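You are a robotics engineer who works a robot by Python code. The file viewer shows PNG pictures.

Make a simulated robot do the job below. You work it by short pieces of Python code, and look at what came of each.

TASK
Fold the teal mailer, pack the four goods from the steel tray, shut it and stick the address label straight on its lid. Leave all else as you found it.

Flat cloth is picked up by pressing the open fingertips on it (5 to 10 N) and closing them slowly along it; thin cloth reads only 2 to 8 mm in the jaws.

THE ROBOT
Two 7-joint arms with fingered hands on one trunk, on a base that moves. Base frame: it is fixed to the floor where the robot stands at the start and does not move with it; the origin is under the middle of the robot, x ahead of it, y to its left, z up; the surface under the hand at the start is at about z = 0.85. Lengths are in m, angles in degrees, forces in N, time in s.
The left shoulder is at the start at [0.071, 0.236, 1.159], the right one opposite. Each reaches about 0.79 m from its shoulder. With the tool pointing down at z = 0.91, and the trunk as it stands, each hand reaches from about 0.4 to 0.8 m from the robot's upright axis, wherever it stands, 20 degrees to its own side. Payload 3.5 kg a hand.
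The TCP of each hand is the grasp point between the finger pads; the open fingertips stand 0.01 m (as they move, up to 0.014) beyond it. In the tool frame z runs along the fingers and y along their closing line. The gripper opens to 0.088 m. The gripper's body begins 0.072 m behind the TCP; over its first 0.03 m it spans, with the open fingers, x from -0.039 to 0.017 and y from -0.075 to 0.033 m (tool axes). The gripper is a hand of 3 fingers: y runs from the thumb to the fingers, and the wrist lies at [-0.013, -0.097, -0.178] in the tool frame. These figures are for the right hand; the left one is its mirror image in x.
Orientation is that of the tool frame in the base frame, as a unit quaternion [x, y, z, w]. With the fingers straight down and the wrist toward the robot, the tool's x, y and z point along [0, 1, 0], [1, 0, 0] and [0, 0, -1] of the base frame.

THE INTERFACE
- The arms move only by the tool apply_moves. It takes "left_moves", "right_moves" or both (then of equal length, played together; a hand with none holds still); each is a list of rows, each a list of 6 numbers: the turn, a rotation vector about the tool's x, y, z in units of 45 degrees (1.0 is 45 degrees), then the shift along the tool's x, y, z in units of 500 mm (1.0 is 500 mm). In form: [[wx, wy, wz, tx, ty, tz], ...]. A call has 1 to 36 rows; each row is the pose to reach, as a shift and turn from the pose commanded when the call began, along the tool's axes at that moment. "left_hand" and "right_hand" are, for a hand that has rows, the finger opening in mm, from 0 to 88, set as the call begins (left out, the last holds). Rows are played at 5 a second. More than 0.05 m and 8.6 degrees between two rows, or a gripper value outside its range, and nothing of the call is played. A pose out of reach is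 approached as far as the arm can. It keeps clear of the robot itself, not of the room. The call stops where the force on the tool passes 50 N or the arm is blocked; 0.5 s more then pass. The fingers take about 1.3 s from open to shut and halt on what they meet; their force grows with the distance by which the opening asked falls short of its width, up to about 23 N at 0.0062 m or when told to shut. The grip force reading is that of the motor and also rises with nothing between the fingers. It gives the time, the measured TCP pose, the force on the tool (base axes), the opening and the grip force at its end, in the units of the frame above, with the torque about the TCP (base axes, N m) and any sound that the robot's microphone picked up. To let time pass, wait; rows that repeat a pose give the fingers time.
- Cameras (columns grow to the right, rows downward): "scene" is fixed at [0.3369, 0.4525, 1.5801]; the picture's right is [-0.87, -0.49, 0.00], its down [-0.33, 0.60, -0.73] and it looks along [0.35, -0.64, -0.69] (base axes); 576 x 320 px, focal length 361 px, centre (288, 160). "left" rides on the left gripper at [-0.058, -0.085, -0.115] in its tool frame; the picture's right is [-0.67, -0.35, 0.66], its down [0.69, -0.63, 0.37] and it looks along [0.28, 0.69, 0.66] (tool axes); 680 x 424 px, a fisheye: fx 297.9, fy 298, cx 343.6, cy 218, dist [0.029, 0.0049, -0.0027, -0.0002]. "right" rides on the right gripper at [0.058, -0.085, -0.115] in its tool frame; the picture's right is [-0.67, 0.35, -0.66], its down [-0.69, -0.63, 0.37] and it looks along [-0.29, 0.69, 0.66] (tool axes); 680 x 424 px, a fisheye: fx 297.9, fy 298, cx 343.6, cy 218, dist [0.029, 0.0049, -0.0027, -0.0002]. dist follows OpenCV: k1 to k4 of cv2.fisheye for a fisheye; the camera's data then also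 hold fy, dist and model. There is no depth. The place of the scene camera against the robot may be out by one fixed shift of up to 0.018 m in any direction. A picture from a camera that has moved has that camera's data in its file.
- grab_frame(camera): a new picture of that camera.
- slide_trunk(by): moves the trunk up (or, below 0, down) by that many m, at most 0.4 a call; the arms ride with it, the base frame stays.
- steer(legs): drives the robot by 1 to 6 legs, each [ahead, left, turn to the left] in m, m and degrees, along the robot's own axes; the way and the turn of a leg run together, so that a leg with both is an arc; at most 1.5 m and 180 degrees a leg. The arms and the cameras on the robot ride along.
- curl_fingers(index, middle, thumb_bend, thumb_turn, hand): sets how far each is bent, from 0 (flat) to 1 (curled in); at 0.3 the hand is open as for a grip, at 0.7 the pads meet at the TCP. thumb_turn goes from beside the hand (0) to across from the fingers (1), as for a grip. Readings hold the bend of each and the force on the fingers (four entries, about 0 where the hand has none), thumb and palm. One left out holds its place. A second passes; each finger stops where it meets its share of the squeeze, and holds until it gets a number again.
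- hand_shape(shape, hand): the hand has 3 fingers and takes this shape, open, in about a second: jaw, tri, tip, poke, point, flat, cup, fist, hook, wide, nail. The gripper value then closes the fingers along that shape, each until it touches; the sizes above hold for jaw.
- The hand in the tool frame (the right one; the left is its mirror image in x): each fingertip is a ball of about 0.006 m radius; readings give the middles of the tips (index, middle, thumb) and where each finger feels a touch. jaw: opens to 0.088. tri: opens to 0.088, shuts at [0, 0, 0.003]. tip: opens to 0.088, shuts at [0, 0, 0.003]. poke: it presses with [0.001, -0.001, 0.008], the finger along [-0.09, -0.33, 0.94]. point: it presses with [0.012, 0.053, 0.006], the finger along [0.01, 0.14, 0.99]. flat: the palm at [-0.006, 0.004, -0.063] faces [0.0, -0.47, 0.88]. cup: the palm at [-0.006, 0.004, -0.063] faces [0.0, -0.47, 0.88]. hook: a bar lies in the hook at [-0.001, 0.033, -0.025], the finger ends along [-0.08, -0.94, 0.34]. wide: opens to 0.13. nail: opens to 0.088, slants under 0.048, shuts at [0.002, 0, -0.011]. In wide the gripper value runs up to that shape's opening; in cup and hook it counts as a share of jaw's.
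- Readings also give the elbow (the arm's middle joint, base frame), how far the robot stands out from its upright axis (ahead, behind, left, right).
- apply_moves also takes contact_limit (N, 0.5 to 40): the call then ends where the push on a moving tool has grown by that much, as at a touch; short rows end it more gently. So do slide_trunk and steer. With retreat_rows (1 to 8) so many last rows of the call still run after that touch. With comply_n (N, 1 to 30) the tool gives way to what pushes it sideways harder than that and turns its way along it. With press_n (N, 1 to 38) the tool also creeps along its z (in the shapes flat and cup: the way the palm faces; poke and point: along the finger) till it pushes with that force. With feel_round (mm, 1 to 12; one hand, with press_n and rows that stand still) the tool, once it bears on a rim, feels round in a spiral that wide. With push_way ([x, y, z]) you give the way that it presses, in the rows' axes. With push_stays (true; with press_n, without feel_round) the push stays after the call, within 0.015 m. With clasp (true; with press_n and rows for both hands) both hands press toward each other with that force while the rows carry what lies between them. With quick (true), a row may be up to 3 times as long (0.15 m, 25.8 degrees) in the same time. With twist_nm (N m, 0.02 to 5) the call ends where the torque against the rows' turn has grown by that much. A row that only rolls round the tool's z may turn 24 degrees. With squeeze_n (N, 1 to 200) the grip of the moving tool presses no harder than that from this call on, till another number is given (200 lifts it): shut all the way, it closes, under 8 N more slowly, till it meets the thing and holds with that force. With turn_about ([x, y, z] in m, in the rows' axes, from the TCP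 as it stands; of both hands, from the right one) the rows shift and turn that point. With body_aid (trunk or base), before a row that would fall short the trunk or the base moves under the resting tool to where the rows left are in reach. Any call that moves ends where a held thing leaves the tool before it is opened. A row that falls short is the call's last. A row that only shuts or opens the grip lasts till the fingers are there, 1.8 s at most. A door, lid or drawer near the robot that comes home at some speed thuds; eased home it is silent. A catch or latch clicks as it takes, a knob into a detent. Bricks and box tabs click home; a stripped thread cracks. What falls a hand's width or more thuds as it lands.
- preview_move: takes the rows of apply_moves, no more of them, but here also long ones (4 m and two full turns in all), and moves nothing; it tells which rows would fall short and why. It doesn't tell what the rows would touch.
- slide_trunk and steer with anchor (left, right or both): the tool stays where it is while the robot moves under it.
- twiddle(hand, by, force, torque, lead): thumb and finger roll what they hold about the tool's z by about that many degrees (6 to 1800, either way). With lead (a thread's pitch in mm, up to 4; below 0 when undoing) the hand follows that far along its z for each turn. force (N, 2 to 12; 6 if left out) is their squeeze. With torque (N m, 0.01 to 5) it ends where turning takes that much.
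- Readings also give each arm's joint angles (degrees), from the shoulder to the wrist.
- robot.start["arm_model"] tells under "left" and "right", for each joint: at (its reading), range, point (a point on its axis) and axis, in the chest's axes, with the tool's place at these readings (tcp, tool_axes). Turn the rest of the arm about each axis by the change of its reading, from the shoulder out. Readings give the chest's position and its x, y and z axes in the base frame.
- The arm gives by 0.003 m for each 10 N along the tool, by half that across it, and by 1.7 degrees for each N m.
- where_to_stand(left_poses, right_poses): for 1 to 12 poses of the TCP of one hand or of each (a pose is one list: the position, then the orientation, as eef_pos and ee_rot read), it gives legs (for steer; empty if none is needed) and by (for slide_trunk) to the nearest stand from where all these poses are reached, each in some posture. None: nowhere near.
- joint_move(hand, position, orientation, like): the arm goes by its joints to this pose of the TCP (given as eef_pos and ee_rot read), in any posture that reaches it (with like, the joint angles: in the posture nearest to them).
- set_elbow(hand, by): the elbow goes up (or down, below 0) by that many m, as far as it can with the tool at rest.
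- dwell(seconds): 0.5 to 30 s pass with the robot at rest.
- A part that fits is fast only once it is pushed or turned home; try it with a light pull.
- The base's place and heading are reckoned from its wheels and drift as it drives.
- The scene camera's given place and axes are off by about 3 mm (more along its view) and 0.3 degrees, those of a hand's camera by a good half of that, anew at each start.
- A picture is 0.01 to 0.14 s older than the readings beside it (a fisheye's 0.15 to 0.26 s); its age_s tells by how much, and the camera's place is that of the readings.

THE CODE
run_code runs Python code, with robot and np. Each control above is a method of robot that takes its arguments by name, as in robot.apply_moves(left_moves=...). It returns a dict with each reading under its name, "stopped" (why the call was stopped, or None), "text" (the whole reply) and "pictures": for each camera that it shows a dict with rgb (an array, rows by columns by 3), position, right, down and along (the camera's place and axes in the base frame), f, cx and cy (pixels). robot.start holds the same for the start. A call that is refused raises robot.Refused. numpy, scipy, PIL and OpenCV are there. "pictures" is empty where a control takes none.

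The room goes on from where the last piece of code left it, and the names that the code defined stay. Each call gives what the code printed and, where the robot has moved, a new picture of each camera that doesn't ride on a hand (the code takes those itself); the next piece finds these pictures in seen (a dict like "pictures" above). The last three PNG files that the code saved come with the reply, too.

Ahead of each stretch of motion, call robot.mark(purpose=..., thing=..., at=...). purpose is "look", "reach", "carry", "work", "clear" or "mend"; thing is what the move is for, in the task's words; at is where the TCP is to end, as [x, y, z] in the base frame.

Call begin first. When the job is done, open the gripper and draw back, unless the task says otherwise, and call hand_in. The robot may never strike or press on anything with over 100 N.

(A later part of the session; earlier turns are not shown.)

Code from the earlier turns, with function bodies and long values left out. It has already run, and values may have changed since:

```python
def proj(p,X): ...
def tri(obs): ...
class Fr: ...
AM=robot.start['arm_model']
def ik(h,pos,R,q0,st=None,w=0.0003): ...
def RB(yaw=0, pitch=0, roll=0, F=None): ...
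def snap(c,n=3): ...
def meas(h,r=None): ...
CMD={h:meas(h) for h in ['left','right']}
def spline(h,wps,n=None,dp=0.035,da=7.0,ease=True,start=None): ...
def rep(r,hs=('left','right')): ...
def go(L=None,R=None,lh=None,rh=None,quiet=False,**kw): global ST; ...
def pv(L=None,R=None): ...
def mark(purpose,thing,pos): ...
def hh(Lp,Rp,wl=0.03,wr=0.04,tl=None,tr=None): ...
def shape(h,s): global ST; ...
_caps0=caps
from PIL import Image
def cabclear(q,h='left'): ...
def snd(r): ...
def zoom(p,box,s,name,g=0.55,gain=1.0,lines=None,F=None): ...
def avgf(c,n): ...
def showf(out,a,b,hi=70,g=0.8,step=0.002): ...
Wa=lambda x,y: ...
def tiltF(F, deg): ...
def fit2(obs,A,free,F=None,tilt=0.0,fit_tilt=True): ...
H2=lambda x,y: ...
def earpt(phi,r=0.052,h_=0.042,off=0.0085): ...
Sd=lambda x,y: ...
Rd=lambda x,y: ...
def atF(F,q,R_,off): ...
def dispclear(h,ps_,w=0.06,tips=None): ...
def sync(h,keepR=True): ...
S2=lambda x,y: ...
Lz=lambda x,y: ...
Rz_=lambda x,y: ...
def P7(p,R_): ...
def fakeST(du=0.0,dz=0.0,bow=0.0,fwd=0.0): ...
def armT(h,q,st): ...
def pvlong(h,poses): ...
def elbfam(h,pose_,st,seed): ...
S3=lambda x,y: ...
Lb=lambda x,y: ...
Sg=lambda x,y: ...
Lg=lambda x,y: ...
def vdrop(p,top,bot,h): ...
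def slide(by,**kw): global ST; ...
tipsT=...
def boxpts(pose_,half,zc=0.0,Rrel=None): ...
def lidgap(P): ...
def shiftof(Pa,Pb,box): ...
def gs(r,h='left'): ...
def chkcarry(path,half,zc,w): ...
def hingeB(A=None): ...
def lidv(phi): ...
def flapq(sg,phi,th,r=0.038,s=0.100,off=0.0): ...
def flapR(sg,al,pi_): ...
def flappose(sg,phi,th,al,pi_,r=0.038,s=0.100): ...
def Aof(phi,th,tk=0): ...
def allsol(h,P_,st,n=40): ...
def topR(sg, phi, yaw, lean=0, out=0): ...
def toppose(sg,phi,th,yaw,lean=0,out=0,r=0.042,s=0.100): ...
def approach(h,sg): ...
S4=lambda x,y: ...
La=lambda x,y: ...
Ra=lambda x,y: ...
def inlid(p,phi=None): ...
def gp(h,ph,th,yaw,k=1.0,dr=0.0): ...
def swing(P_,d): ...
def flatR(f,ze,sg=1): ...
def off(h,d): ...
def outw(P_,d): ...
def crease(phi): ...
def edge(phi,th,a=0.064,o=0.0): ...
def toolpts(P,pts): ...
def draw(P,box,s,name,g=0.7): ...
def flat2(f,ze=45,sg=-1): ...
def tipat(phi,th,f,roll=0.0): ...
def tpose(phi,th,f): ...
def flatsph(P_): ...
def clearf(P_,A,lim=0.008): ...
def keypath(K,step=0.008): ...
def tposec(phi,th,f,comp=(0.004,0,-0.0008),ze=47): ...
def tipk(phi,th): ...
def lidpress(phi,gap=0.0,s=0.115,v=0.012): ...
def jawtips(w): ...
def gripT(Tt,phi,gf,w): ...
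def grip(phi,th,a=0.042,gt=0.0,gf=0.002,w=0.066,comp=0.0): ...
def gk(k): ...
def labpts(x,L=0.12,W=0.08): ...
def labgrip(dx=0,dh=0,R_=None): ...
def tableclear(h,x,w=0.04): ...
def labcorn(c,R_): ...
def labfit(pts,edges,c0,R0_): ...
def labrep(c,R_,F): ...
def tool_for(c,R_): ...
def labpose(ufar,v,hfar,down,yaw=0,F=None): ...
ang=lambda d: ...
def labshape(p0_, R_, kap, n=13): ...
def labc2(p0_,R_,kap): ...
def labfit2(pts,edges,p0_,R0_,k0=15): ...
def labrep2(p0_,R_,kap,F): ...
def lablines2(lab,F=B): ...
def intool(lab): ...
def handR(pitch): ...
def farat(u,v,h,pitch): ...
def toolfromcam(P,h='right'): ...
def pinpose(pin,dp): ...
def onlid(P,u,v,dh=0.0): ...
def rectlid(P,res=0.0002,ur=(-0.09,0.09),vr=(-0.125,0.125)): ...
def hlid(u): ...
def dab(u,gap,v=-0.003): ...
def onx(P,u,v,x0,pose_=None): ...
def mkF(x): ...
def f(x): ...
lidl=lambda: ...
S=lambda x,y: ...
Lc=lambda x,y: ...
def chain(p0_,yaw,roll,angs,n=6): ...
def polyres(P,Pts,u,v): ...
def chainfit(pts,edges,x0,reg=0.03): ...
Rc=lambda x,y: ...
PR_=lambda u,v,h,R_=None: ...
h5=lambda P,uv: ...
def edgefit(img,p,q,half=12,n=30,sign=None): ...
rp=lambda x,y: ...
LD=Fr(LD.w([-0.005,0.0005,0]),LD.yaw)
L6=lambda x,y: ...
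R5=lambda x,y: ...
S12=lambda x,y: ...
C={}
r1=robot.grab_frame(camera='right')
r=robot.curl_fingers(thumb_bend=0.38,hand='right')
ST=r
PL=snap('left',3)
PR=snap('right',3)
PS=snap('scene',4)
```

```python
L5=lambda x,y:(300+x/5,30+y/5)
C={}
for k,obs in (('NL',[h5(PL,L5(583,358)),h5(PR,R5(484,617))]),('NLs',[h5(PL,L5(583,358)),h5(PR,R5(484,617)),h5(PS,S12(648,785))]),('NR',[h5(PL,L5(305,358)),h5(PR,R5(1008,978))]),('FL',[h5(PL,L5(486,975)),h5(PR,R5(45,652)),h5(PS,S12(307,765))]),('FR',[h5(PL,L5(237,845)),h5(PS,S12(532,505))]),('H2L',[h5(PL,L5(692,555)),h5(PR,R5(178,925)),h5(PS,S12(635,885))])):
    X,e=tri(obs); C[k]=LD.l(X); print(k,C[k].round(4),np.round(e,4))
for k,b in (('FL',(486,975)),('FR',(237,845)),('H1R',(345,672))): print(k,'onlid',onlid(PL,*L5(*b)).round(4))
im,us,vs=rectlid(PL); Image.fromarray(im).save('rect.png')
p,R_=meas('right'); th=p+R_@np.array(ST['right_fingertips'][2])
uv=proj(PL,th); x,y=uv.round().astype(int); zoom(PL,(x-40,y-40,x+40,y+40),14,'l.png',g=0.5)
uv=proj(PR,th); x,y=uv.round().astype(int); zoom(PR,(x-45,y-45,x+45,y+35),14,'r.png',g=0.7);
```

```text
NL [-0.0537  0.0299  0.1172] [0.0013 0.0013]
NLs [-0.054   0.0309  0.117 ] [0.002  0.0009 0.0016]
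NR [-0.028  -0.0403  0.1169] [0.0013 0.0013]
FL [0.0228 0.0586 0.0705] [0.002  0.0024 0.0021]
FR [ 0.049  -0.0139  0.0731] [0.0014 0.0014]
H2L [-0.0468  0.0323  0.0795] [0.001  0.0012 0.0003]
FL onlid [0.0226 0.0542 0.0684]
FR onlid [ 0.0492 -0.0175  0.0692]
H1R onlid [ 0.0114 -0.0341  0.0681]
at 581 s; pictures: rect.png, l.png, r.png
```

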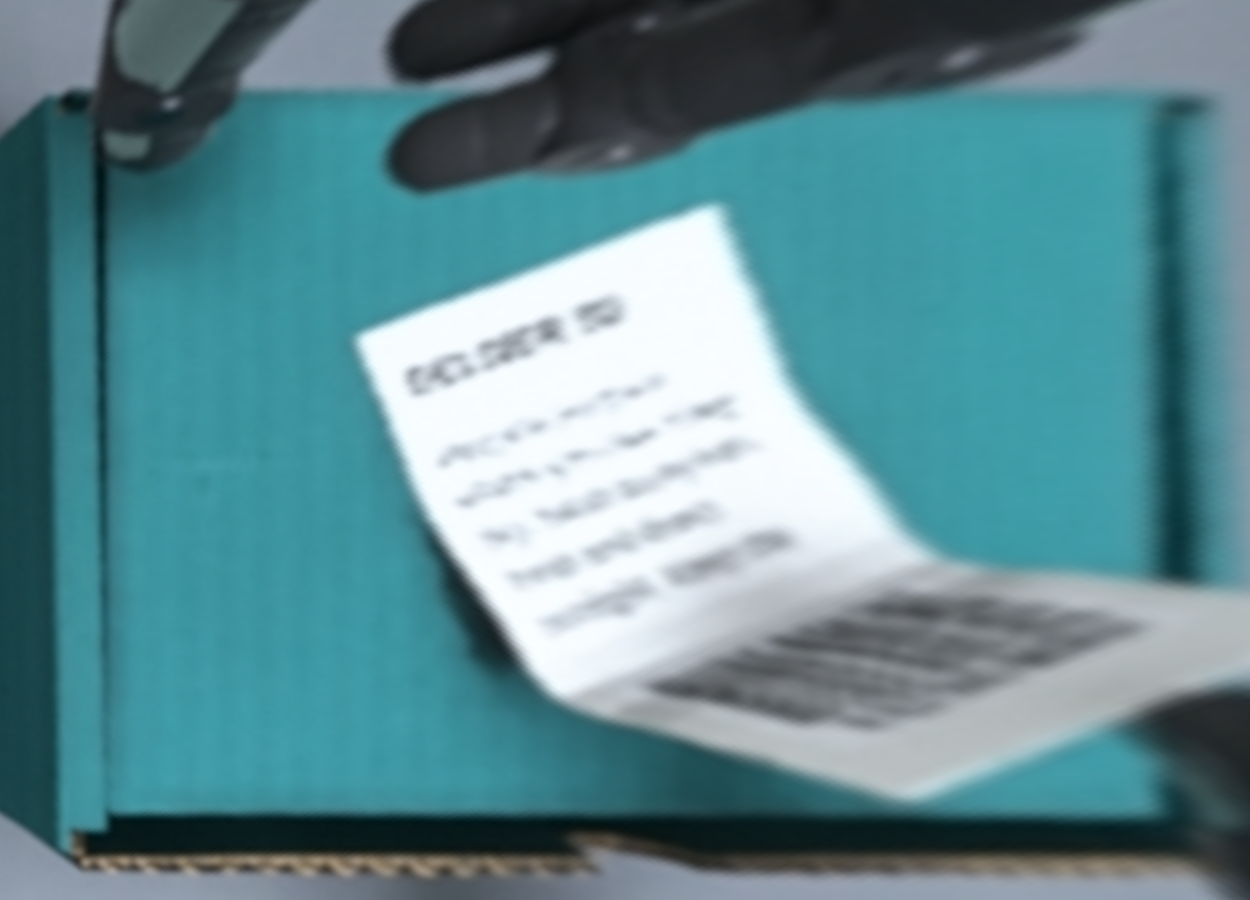

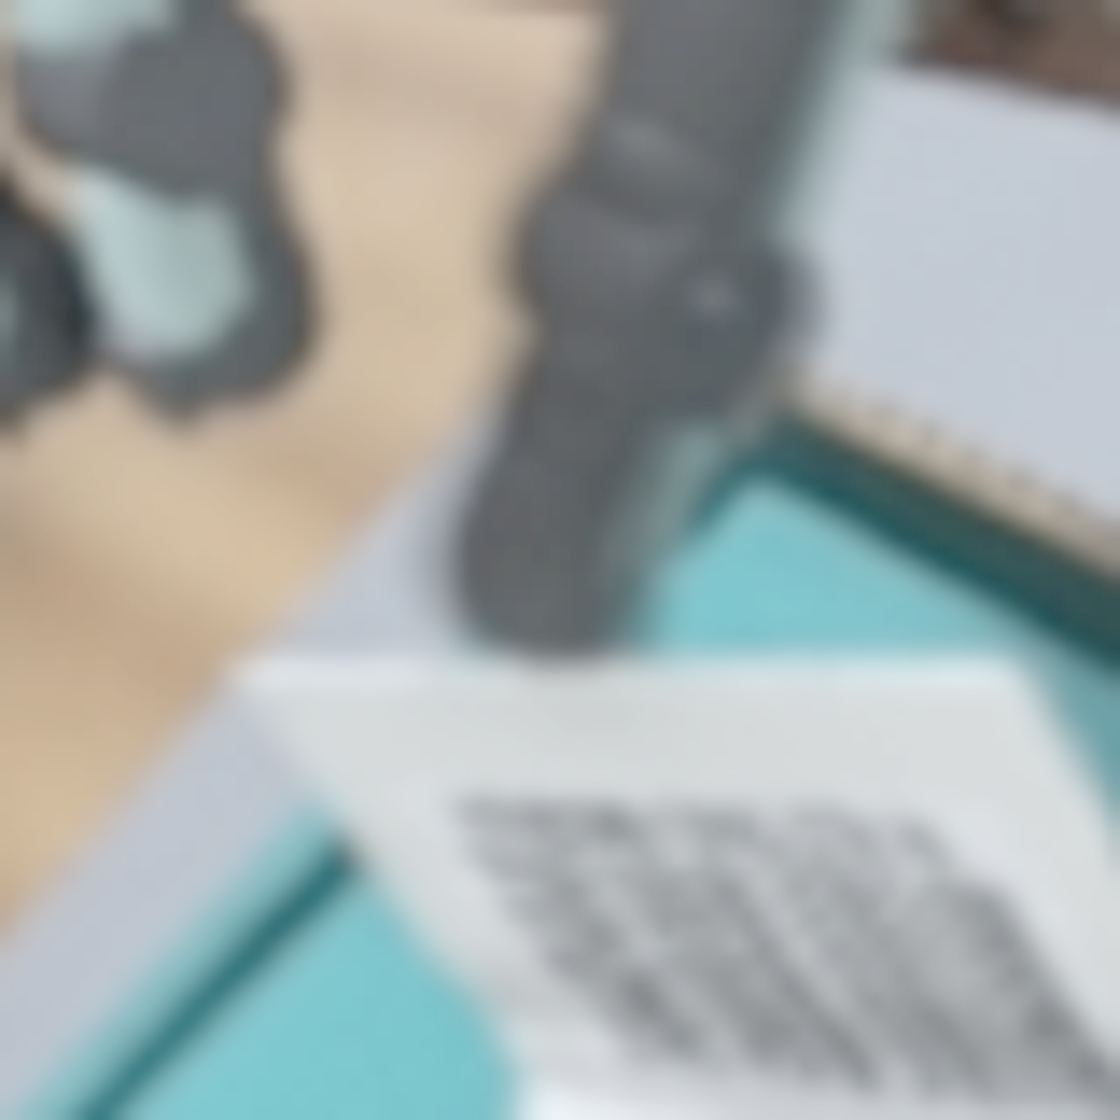

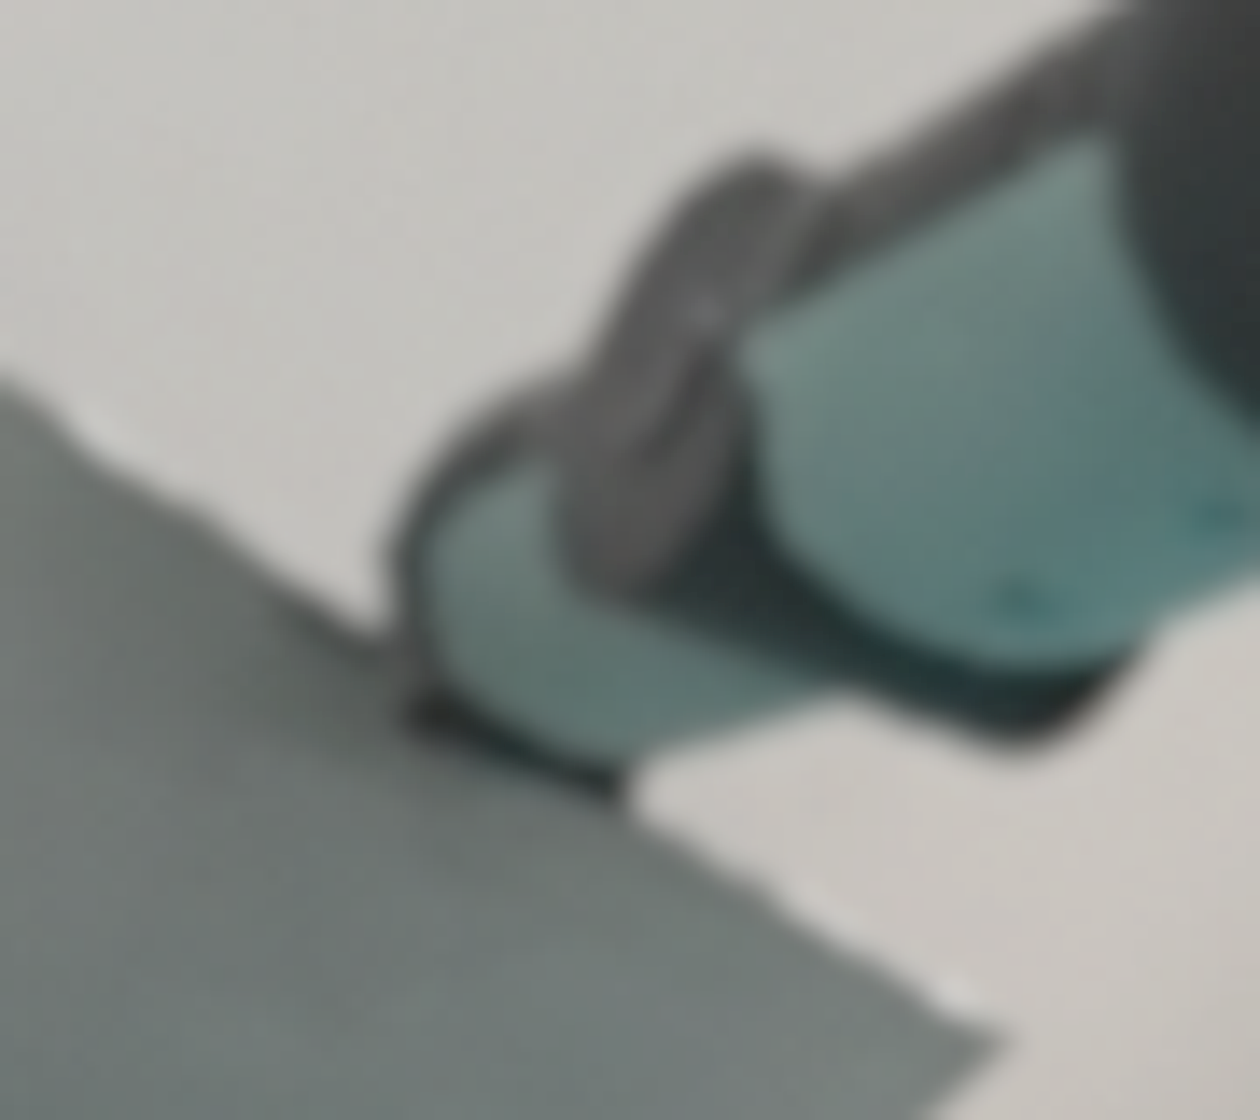

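```python
LP=Fr(LD.w([-0.0338,-0.004,0]),LD.yaw+20.3)
mark('mend','address label',CMD['left'][0])
r=shape('left','flat'); rep(r)
print(tipsT('left',LP),tipsT('right',LP))
PL=snap('left',3); PR=snap('right',3); PS=snap('scene',4)
zoom(PL,(0,0,680,424),2,'l.png',g=0.8)
zoom(PR,(0,0,680,424),2,'r.png',g=0.8)
zoom(PS,(130,120,330,260),6.5,'s.png',g=0.7);
```

```text
flat [[-0.0097, 0.0762, -0.0156], [0.0089, 0.087, -0.0143], [-0.0407, 0.0433, -0.038]] [0.06, 0.02, 0.34, 0.18] 0.0805
L tcp [0.0444 0.1145 0.1277] err [ 0.6  0.7 -0.3] F [ 0.3 -0.9 -1. ] w 0.0805 g 0.1 ff [0.0, 0.0, 0.0, 0.0, 0.1, 0.0] 
   tips [[0.0346, 0.0405, 0.1517], [0.0531, 0.0296, 0.1515], [0.0038, 0.0758, 0.1704]] q [67, 44, -58, 73, 135, -78, -41] elb [-0.19  0.37  0.31]
R tcp [-0.0252 -0.0052  0.1639] err [-0.6  0.7 -1.1] F [ 0.5 -1.   0.6] w 0.0127 g 0.2 ff [0.0, 0.0, 0.0, 0.0, 0.1, 0.0] 
   tips [[-0.0369, -0.0032, 0.151], [-0.0306, -0.014, 0.1553], [-0.0382, -0.0139, 0.1255]] q [7, 4, -46, 111, -71, -55, 89] elb [-0.4  -0.25  0.07]
t 581.6 | 
[[0.0777 0.0231 0.1517]
 [0.0914 0.0065 0.1515]
 [0.0609 0.0668 0.1704]] [[-0.0045  0.0066  0.151 ]
 [-0.0023 -0.0057  0.1553]
 [-0.0094 -0.0029  0.1255]]
at 582 s; pictures: scene, l.png, r.png, s.png
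```

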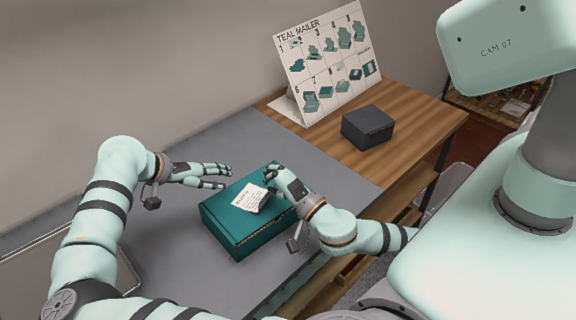

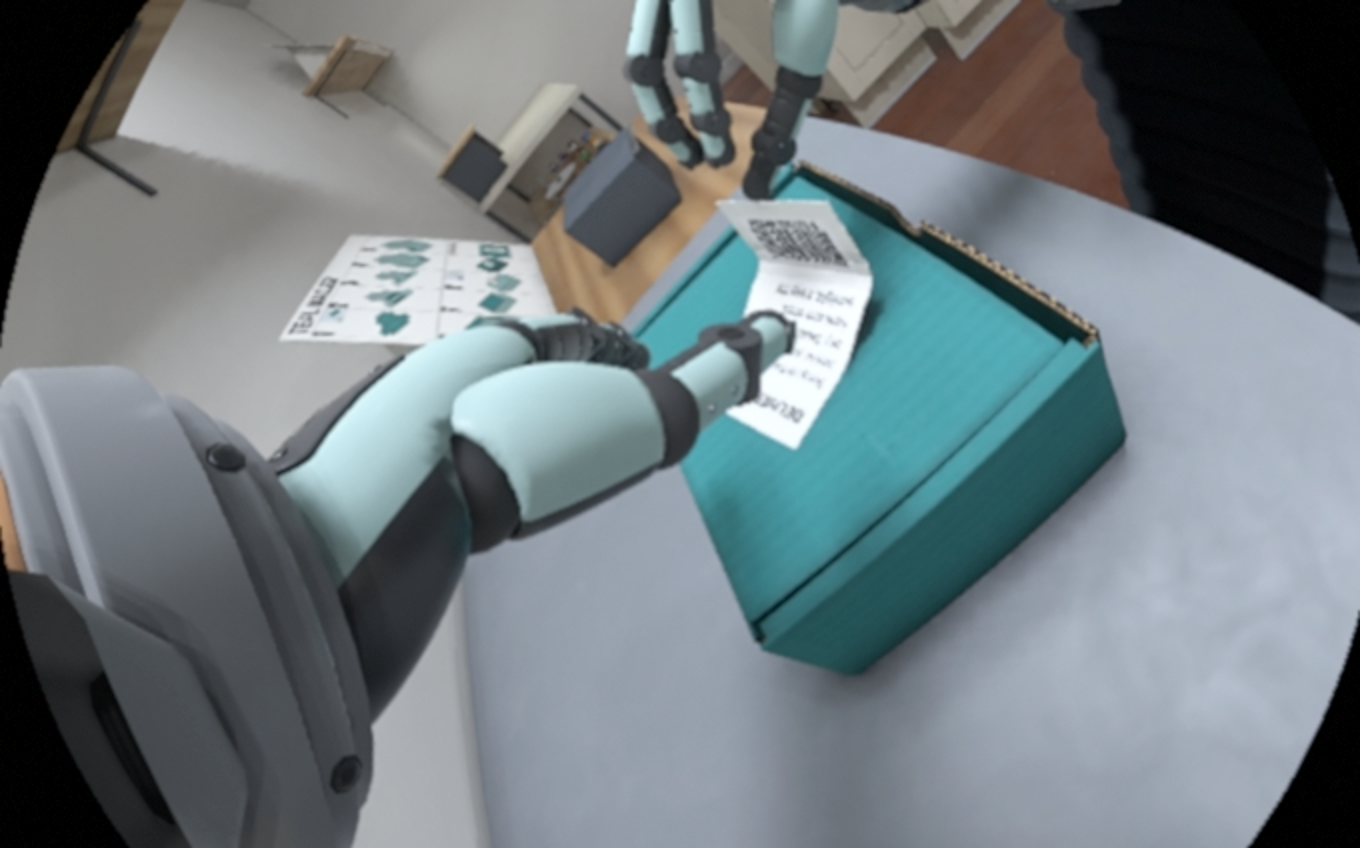

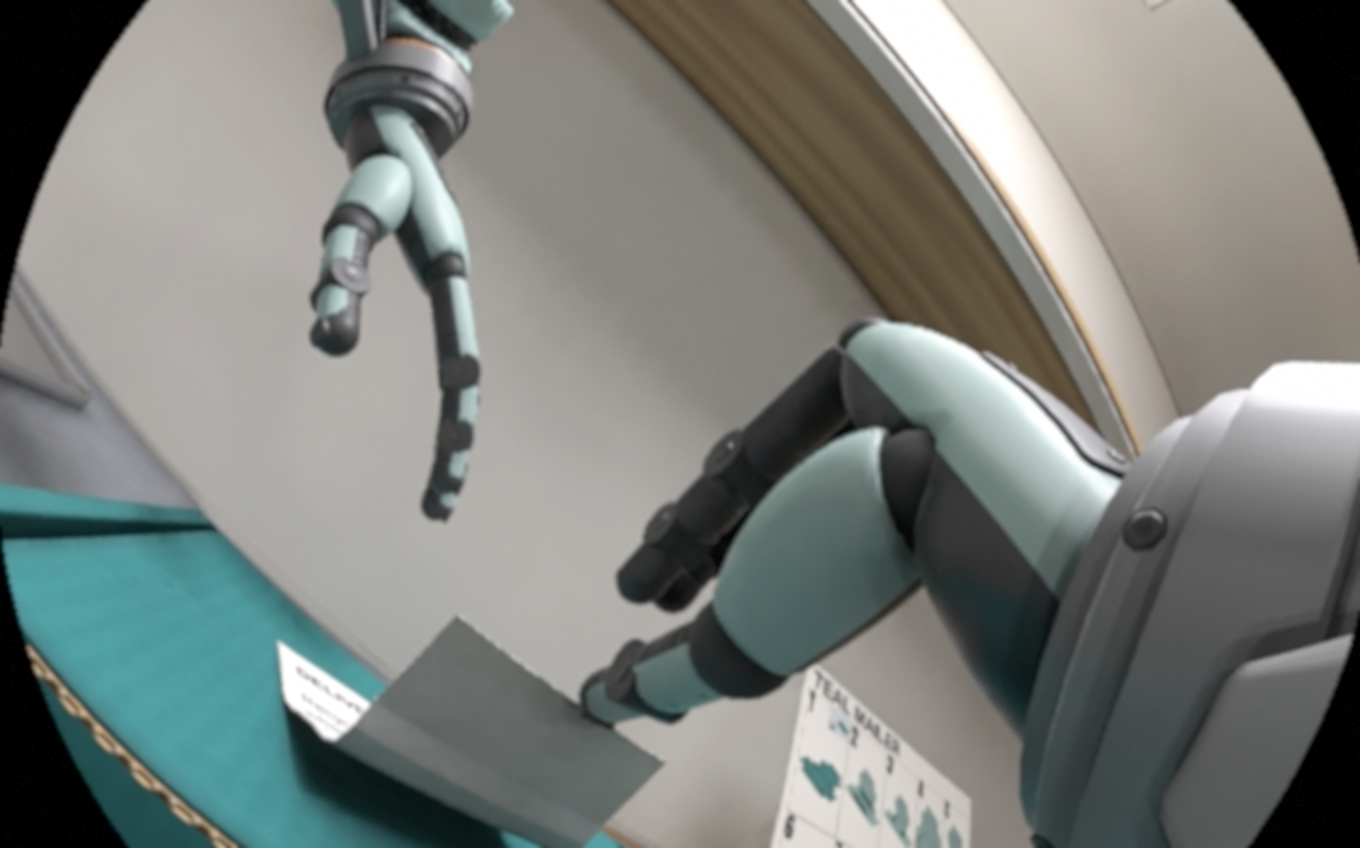

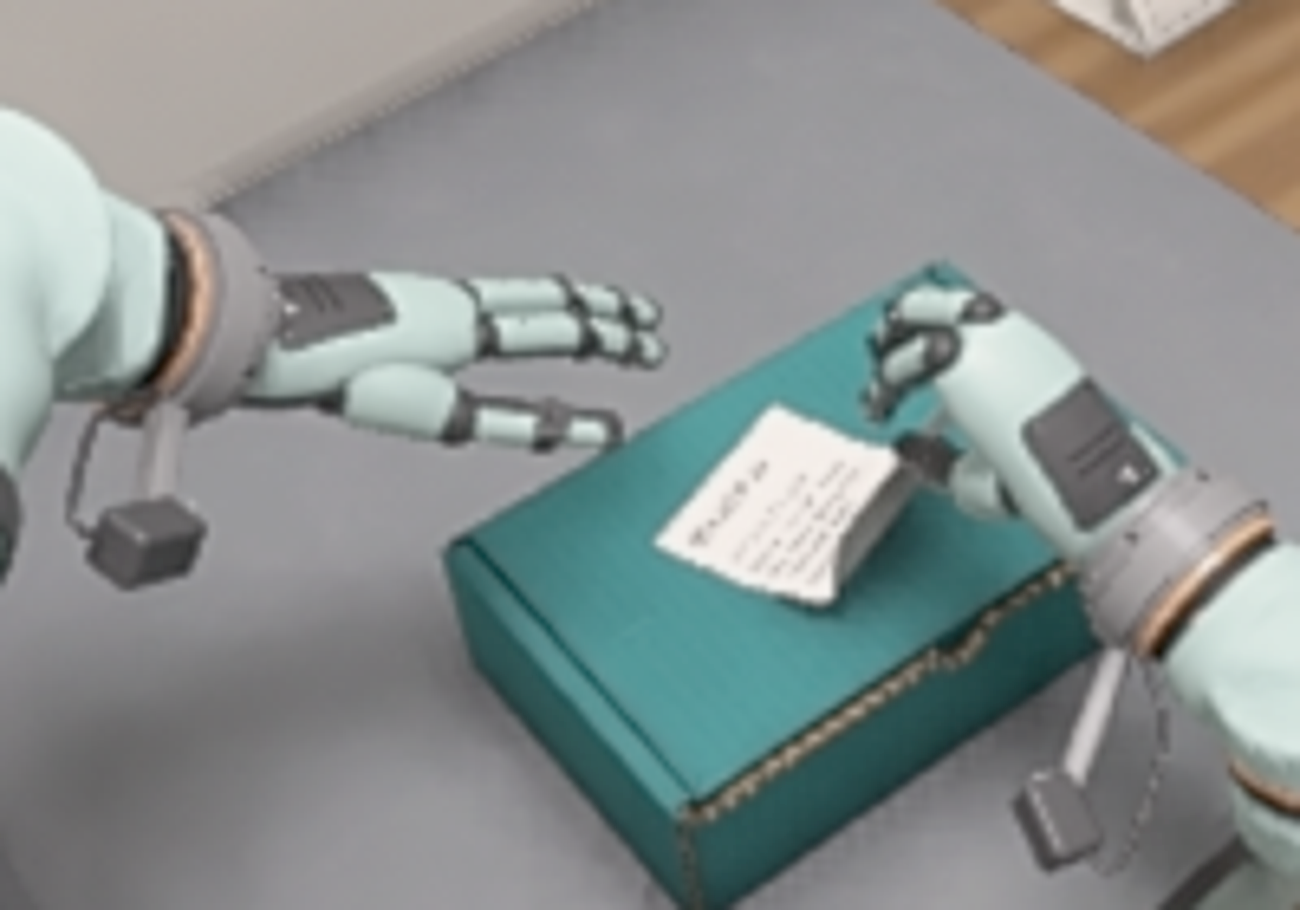

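```python
tlF=np.array(ST['left_fingertips']); midT=tlF[1]
def prop(u,v,h,yaw,pitch,roll=0,F=None):
    F=F or LP; R_=RB(yaw,pitch,roll,F=F); return (F.w([u,v,h])-R_@midT,R_)
print(AM['left']['range'])
trR=np.array(ST['right_fingertips'])
for yaw in (-90,-100,-110):
  for pitch in (5,12,18):
    P_=prop(-0.016,0.020,0.087,yaw,pitch); q,e1,e2=ik('left',*P_,np.array(ST['left_joint angles']),ST)
    print(yaw,pitch,q.round(),round(e1,1),round(e2,1),cabclear(q),hh(P_,meas('right'),tl=tlF,tr=trR),pvlong('left',[P_])[:80])
L2=lambda x,y:(x/2,y/2)
for k,obs in (('NL',[h5(PL,L2(828,202)),h5(PR,L2(458,617))]),('NR',[h5(PL,L2(717,202)),h5(PR,L2(662,762))]),('H2L',[h5(PL,L2(873,277)),h5(PR,L2(335,741))])):
    X,e=tri(obs); print(k,LP.l(X).round(4),np.round(e,4))
```

```text
[[-66.0, 170.0], [-23.0, 147.0], [-147.0, 147.0], [2.0, 144.0], [-164.0, 164.0], [-164.0, 164.0], [-172.0, 172.0]]
-90 5 [ 48.  54. -60. 115.  85. -54.   4.] 0.0 0.0 254 (4, 'f0a', 'thb') every row is in reach
-90 12 [ 44.  55. -59. 114.  85. -43.  -5.] 0.0 0.0 239 (4, 'f0a', 'thb') every row is in reach
-90 18 [ 40.  55. -58. 112.  88. -35. -16.] 0.0 0.0 222 (5, 'f0a', 'thb') every row is in reach
-100 5 [ 50.  53. -59. 108. 101. -57. -15.] 0.0 0.0 261 (6, 'f0a', 'thb') every row is in reach
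-100 12 [ 48.  54. -61. 106. 106. -47. -28.] 0.0 0.0 253 (6, 'f0a', 'thb') every row is in reach
-100 18 [ 43.  53. -58. 103. 112. -44. -39.] 0.0 0.0 234 (7, 'f0a', 'thb') every row is in reach
-110 5 [ 55.  51. -61.  99. 116. -62. -32.] 0.0 0.0 272 (8, 'f0a', 'thb') every row is in reach
-110 12 [ 50.  50. -58.  97. 121. -59. -42.] 0.0 0.0 255 (8, 'f0a', 'thb') every row is in reach
-110 18 [ 46.  48. -56.  94. 127. -58. -51.] 0.0 0.0 240 (9, 'f0a', 'thb') every row is in reach
NL [-0.0053  0.0383  0.1193] [0.0015 0.0015]
NR [-0.0053 -0.0361  0.1192] [0.0019 0.0019]
H2L [0.0004 0.0386 0.0821] [0.0018 0.0018]
at 582 s; pictures: scene
```

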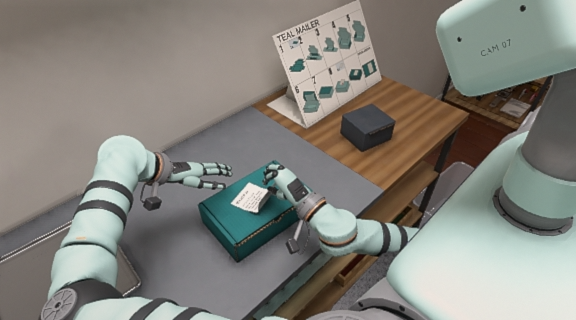

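```python
def capsF(h,tips):
    sx=1 if h=='right' else -1; t=np.array(tips,float)
    C=[c for c in _caps0(h,tips) if c[0] in('palm','flange','wrist','cam')]
    for k,m in enumerate([np.array([0.010*sx,0.024,-0.070]),np.array([-0.012*sx,0.026,-0.072])]): C.append((f'f{k}',m,t[k],0.0085))
    cmc=np.array([0.005*sx,-0.018,-0.078]); C+=[('tha',cmc,cmc+(t[2]-cmc)*0.4,0.016),('thb',cmc+(t[2]-cmc)*0.4,t[2],0.009)]
    return C
def sph(C,pose_,n=8): return [(nm,pose_[0]+pose_[1]@(a+(b-a)*f),r) for nm,a,b,r in C for f in np.linspace(0,1,n)]
def hh2(Lp_,Rp_,tr=None,wr=0.02):
    a=sph(capsF('left',tlF),Lp_); b=sph(_caps0('right',tr,wr)+[('brk',np.array([0.02,-0.06,-0.125]),np.array([0.06,-0.09,-0.122]),0.012)],Rp_)
    return min((round((np.linalg.norm(x[1]-y[1])-x[2]-y[2])*1000),x[0],y[0]) for x in a for y in b)
def lowest(C,pose_):
    s=sph(C,pose_); o=[(round((LD.l(c)[2]-r-0.072)*1000),nm) for nm,c,r in s if abs(LD.l(c)[0]+0.003)<0.08+r and abs(LD.l(c)[1])<0.118+r]; return min(o) if o else None
W=[prop(0.050,0.058,0.135,-106,10),prop(0.004,0.068,0.106,-101,14),prop(-0.0125,0.052,0.095,-100,15)]
Lp=spline('left',W,dp=0.02)
for x in Lp+[prop(-0.016,0.022,0.085,-100,15)]: print(LP.l(x[0]+x[1]@midT).round(3),LP.l(x[0]+x[1]@tlF[0]).round(3),hh2(x,meas('right'),trR),lowest(capsF('left',tlF),x))
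pv(L=Lp);
```

```text
[0.085 0.017 0.15 ] [0.071 0.033 0.15 ] (66, 'f0', 'f0tip') (69, 'f1')
[0.079 0.029 0.148] [0.065 0.045 0.148] (64, 'f0', 'f0tip') (67, 'f0')
[0.071 0.041 0.144] [0.056 0.057 0.144] (64, 'f0', 'f0tip') (64, 'f0')
[0.061 0.051 0.14 ] [0.046 0.067 0.14 ] (65, 'f0', 'f0tip') (59, 'f0')
[0.05  0.058 0.135] [0.035 0.074 0.134] (62, 'f1', 'f0tip') (54, 'f0')
[0.037 0.063 0.128] [0.021 0.078 0.127] (59, 'f1', 'f0tip') (47, 'f0')
[0.023 0.066 0.12 ] [0.007 0.081 0.119] (58, 'f1', 'f0tip') (38, 'f0')
[0.011 0.068 0.111] [-0.005  0.083  0.11 ] (60, 'f1', 'f0tip') (30, 'f0')
[0.002 0.068 0.105] [-0.014  0.082  0.103] (55, 'thb', 'cam') (23, 'f0')
[-0.006  0.061  0.099] [-0.022  0.075  0.098] (45, 'thb', 'cam') (17, 'f0')
[-0.012  0.052  0.095] [-0.029  0.066  0.093] (38, 'thb', 'cam') (13, 'f0')
[-0.016  0.022  0.085] [-0.032  0.036  0.083] (33, 'f1', 'thtip') (3, 'f0')
preview: every row is in reach
left fingertips at the last pose, as now bent (base frame): [[0.615, 0.079, 0.946], [0.631, 0.065, 0.947], [0.591, 0.12, 0.959]]
at 582 s; pictures: scene
```

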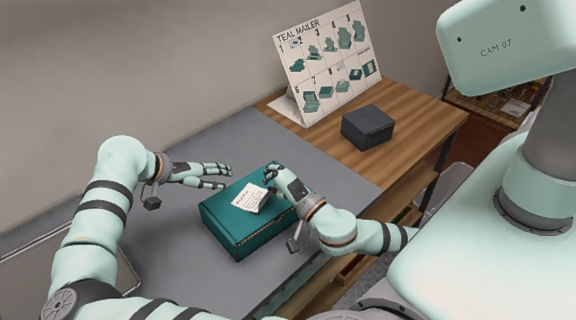

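```python
mark('mend','address label',Lp[-1][0])
r=go(L=Lp); snd(r); rep(r,['right']); print(tipsT('left',LP),r['left_fingertips'],tipsT('right',LP))
PL=snap('left',3); PR=snap('right',3); PS=snap('scene',4)
zoom(PL,(250,60,520,280),4.5,'l.png',g=0.8)
zoom(PR,(60,180,400,424),4,'r.png',g=0.7)
zoom(PS,(190,150,310,250),10,'s.png',g=0.7);
```

```text
L tcp [-0.0826  0.1133  0.0578] err [ 0.3 -0.9 -0.9] F [ 0.2  0.5 -0.3] w 0.0805 g 0.0 ff [0.1, 0.1, 0.0, 0.0, 0.0, 0.0] 
   tips [[-0.0801, 0.0409, 0.0986], [-0.0594, 0.0347, 0.0969], [-0.1102, 0.0728, 0.1091]] q [42, 59, -56, 108, 115, -47, -38] elb [-0.3   0.45  0.26]
t 584.3 | left joints allow a turn about the tool's z of: [220.0, -20.0]
R tcp [-0.0252 -0.005   0.1638] err [-0.6  0.9 -1.2] F [-0.1 -0.   0. ] w 0.0127 g 0.1 ff [0.0, 0.0, 0.0, 0.0, 0.0, 0.1] 
   tips [[-0.0369, -0.003, 0.1509], [-0.0306, -0.0138, 0.1552], [-0.0382, -0.0136, 0.1254]] q [7, 4, -46, 111, -71, -55, 89] elb [-0.39 -0.25  0.07]
t 584.3 | left joints allow a turn about the tool's z of: [220.0, -20.0]
[[-0.0299  0.0629  0.0986]
 [-0.0126  0.0499  0.0969]
 [-0.0472  0.1032  0.1091]] [[-0.0103, 0.0799, -0.0205], [0.009, 0.0889, -0.0163], [-0.0344, 0.0473, -0.0402]] [[-0.0044  0.0068  0.1509]
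 [-0.0022 -0.0055  0.1552]
 [-0.0093 -0.0027  0.1254]]
at 584 s; pictures: scene, l.png, r.png, s.png
```

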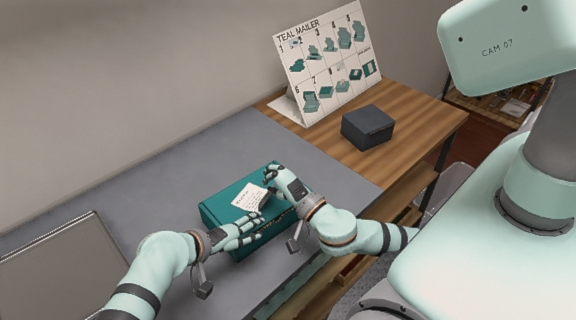

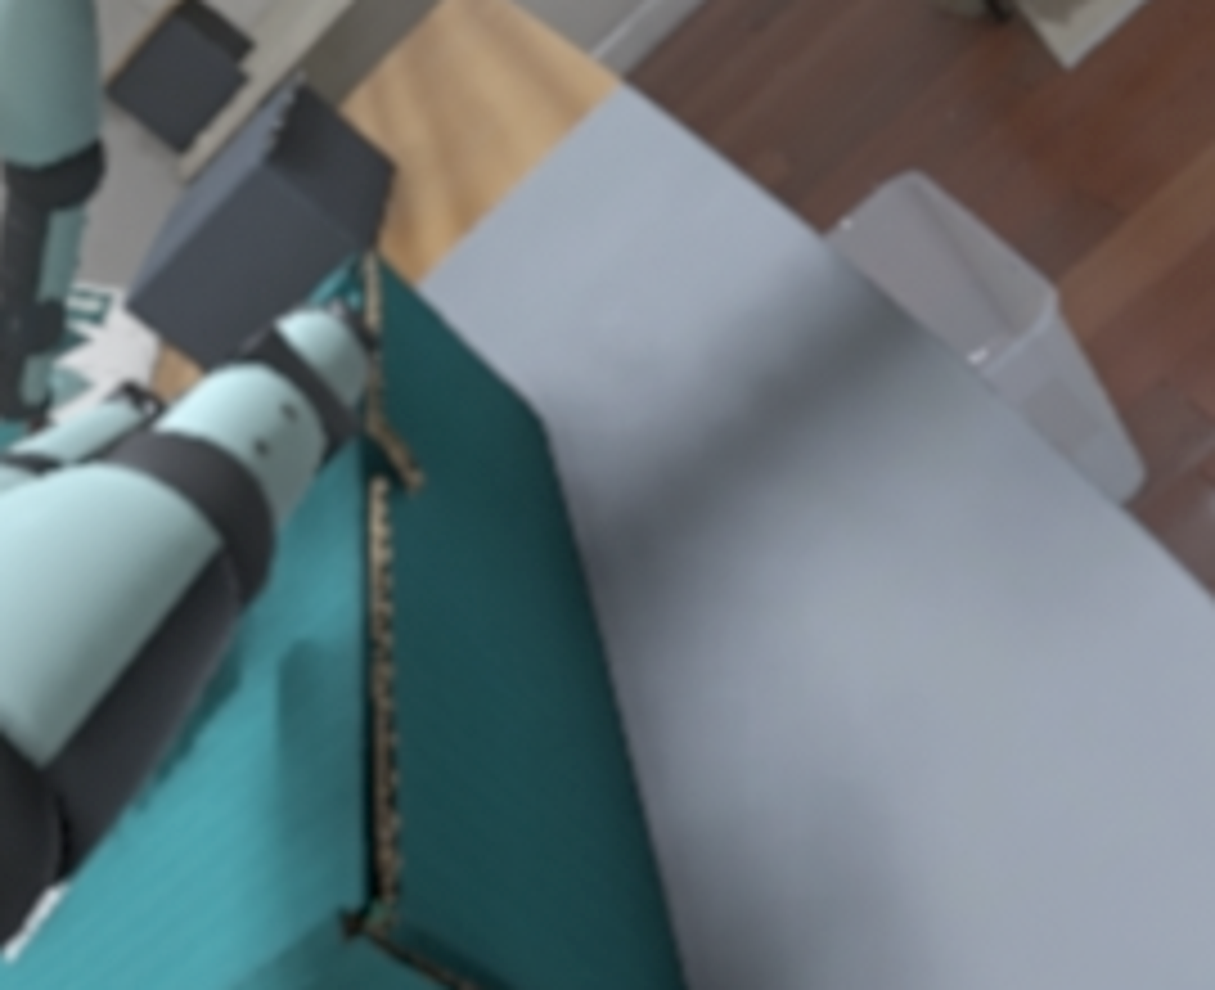

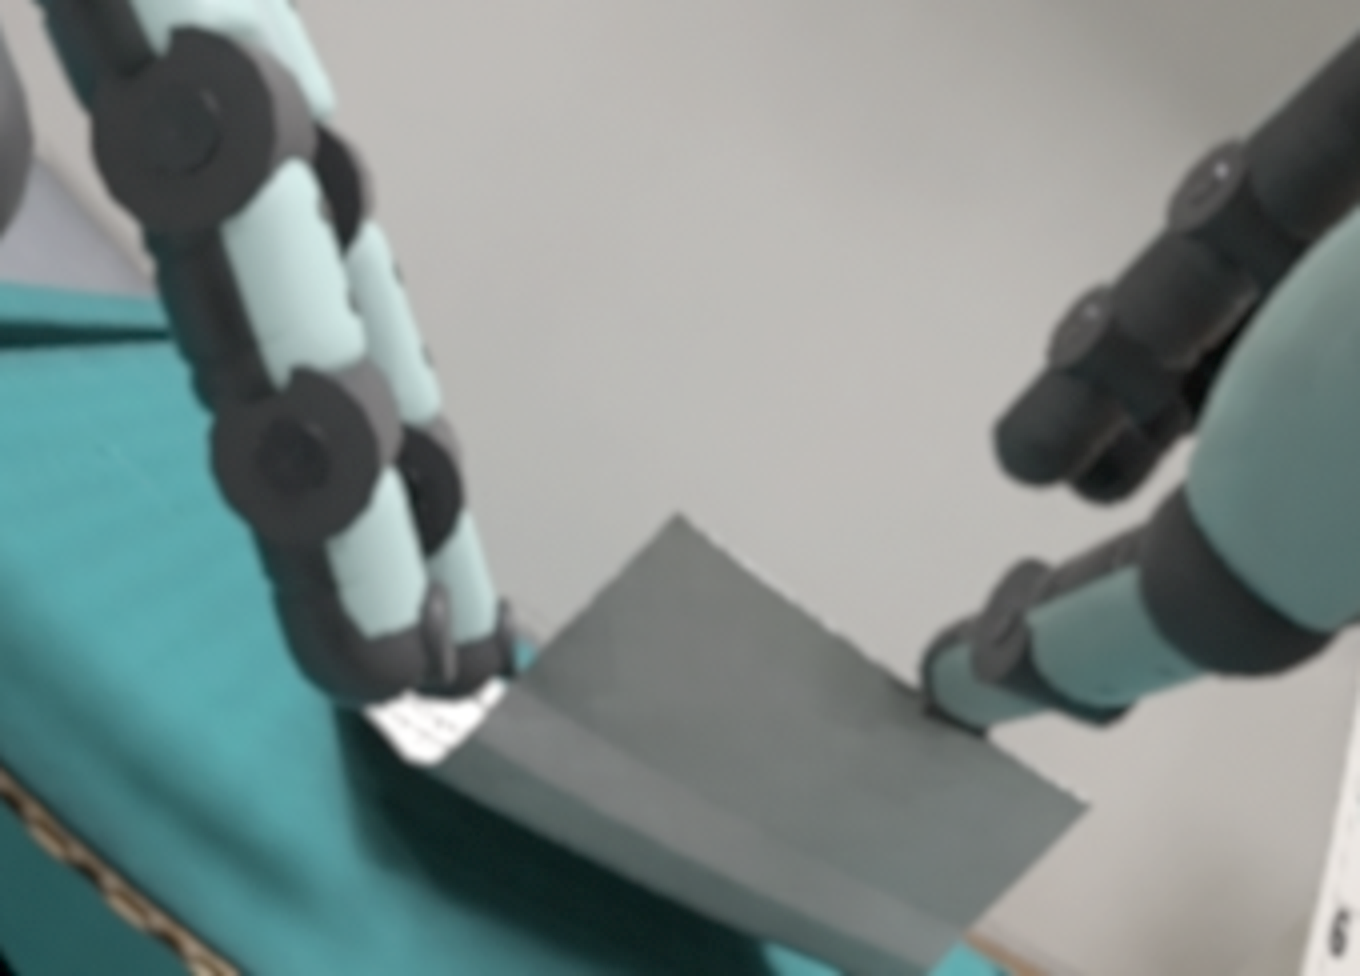

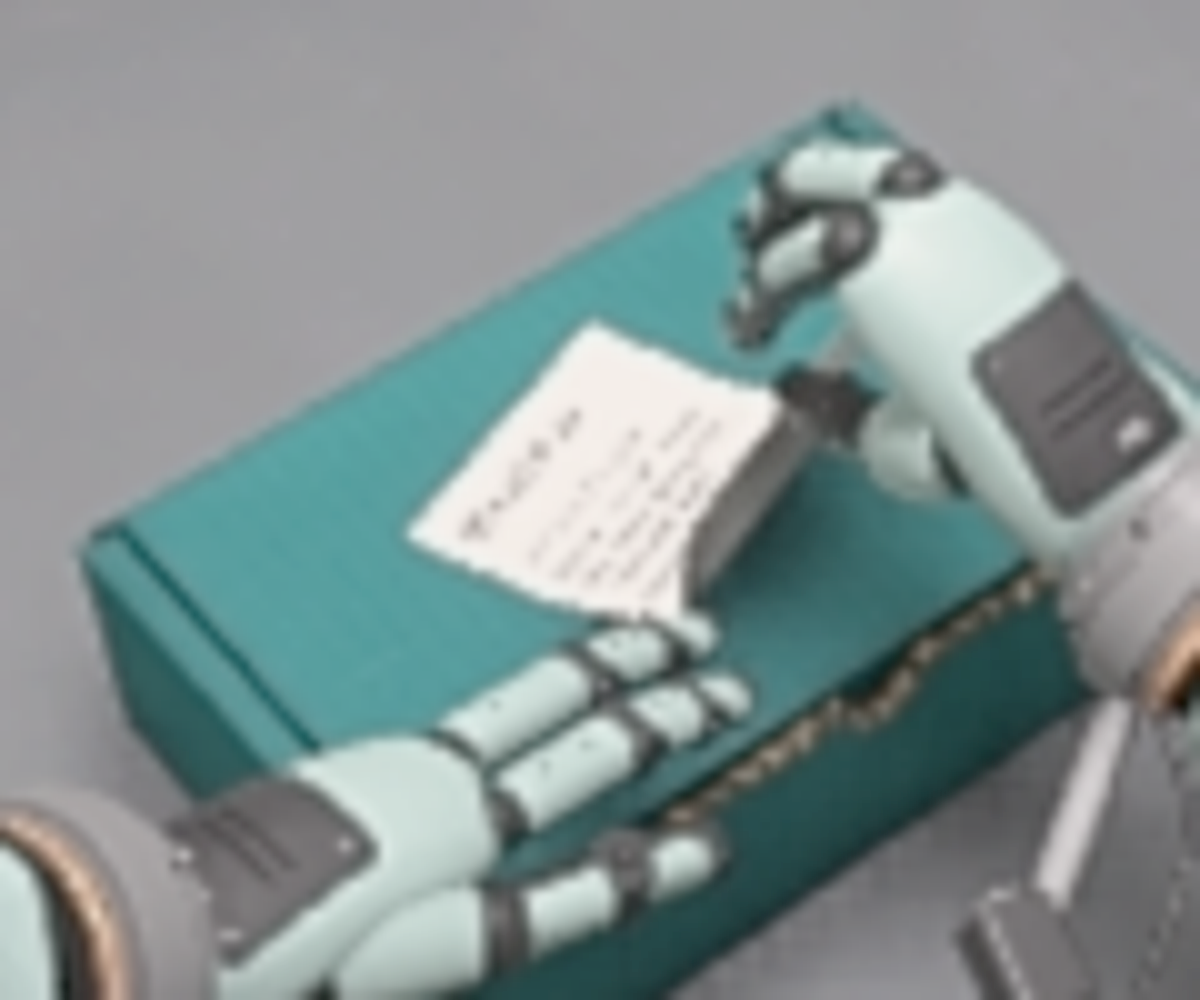

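```python
tlF=np.array(ST['left_fingertips']); midT=tlF[1]
P1=prop(-0.0165,0.023,0.0865,-100,16)
Lp=spline('left',[prop(-0.0150,0.040,0.0925,-100,15.5),P1],n=6)
print(lowest(capsF('left',tlF),P1))
mark('mend','address label',P1[0])
r=go(L=Lp); snd(r); print(tipsT('left',LP),tipsT('right',LP))
PR=snap('right',3); PS=snap('scene',4)
zoom(PR,(60,180,400,424),4,'r.png',g=0.7)
zoom(PS,(190,150,310,250),10,'s.png',g=0.7);
```

```text
(6, 'f1')
L tcp [-0.0781  0.0865  0.0441] err [-1.2  0.3 -2.2] F [ 0.1 -0.8 -0.4] w 0.0805 g 0.0 ff [0.0, 0.1, 0.1, 0.0, 0.0, 0.0] 
   tips [[-0.0755, 0.0146, 0.0859], [-0.0548, 0.0083, 0.0841], [-0.1055, 0.0467, 0.0961]] q [44, 54, -58, 105, 111, -45, -36] elb [-0.28  0.44  0.24]
t 585.8 | left joints allow a turn about the tool's z of: [160.0, -140.0]
[[-0.0346  0.0367  0.0859]
 [-0.0173  0.0236  0.0841]
 [-0.0517  0.0771  0.0961]] [[-0.0043  0.0068  0.1509]
 [-0.0022 -0.0056  0.1551]
 [-0.0093 -0.0028  0.1254]]
at 586 s; pictures: scene, r.png, s.png
```

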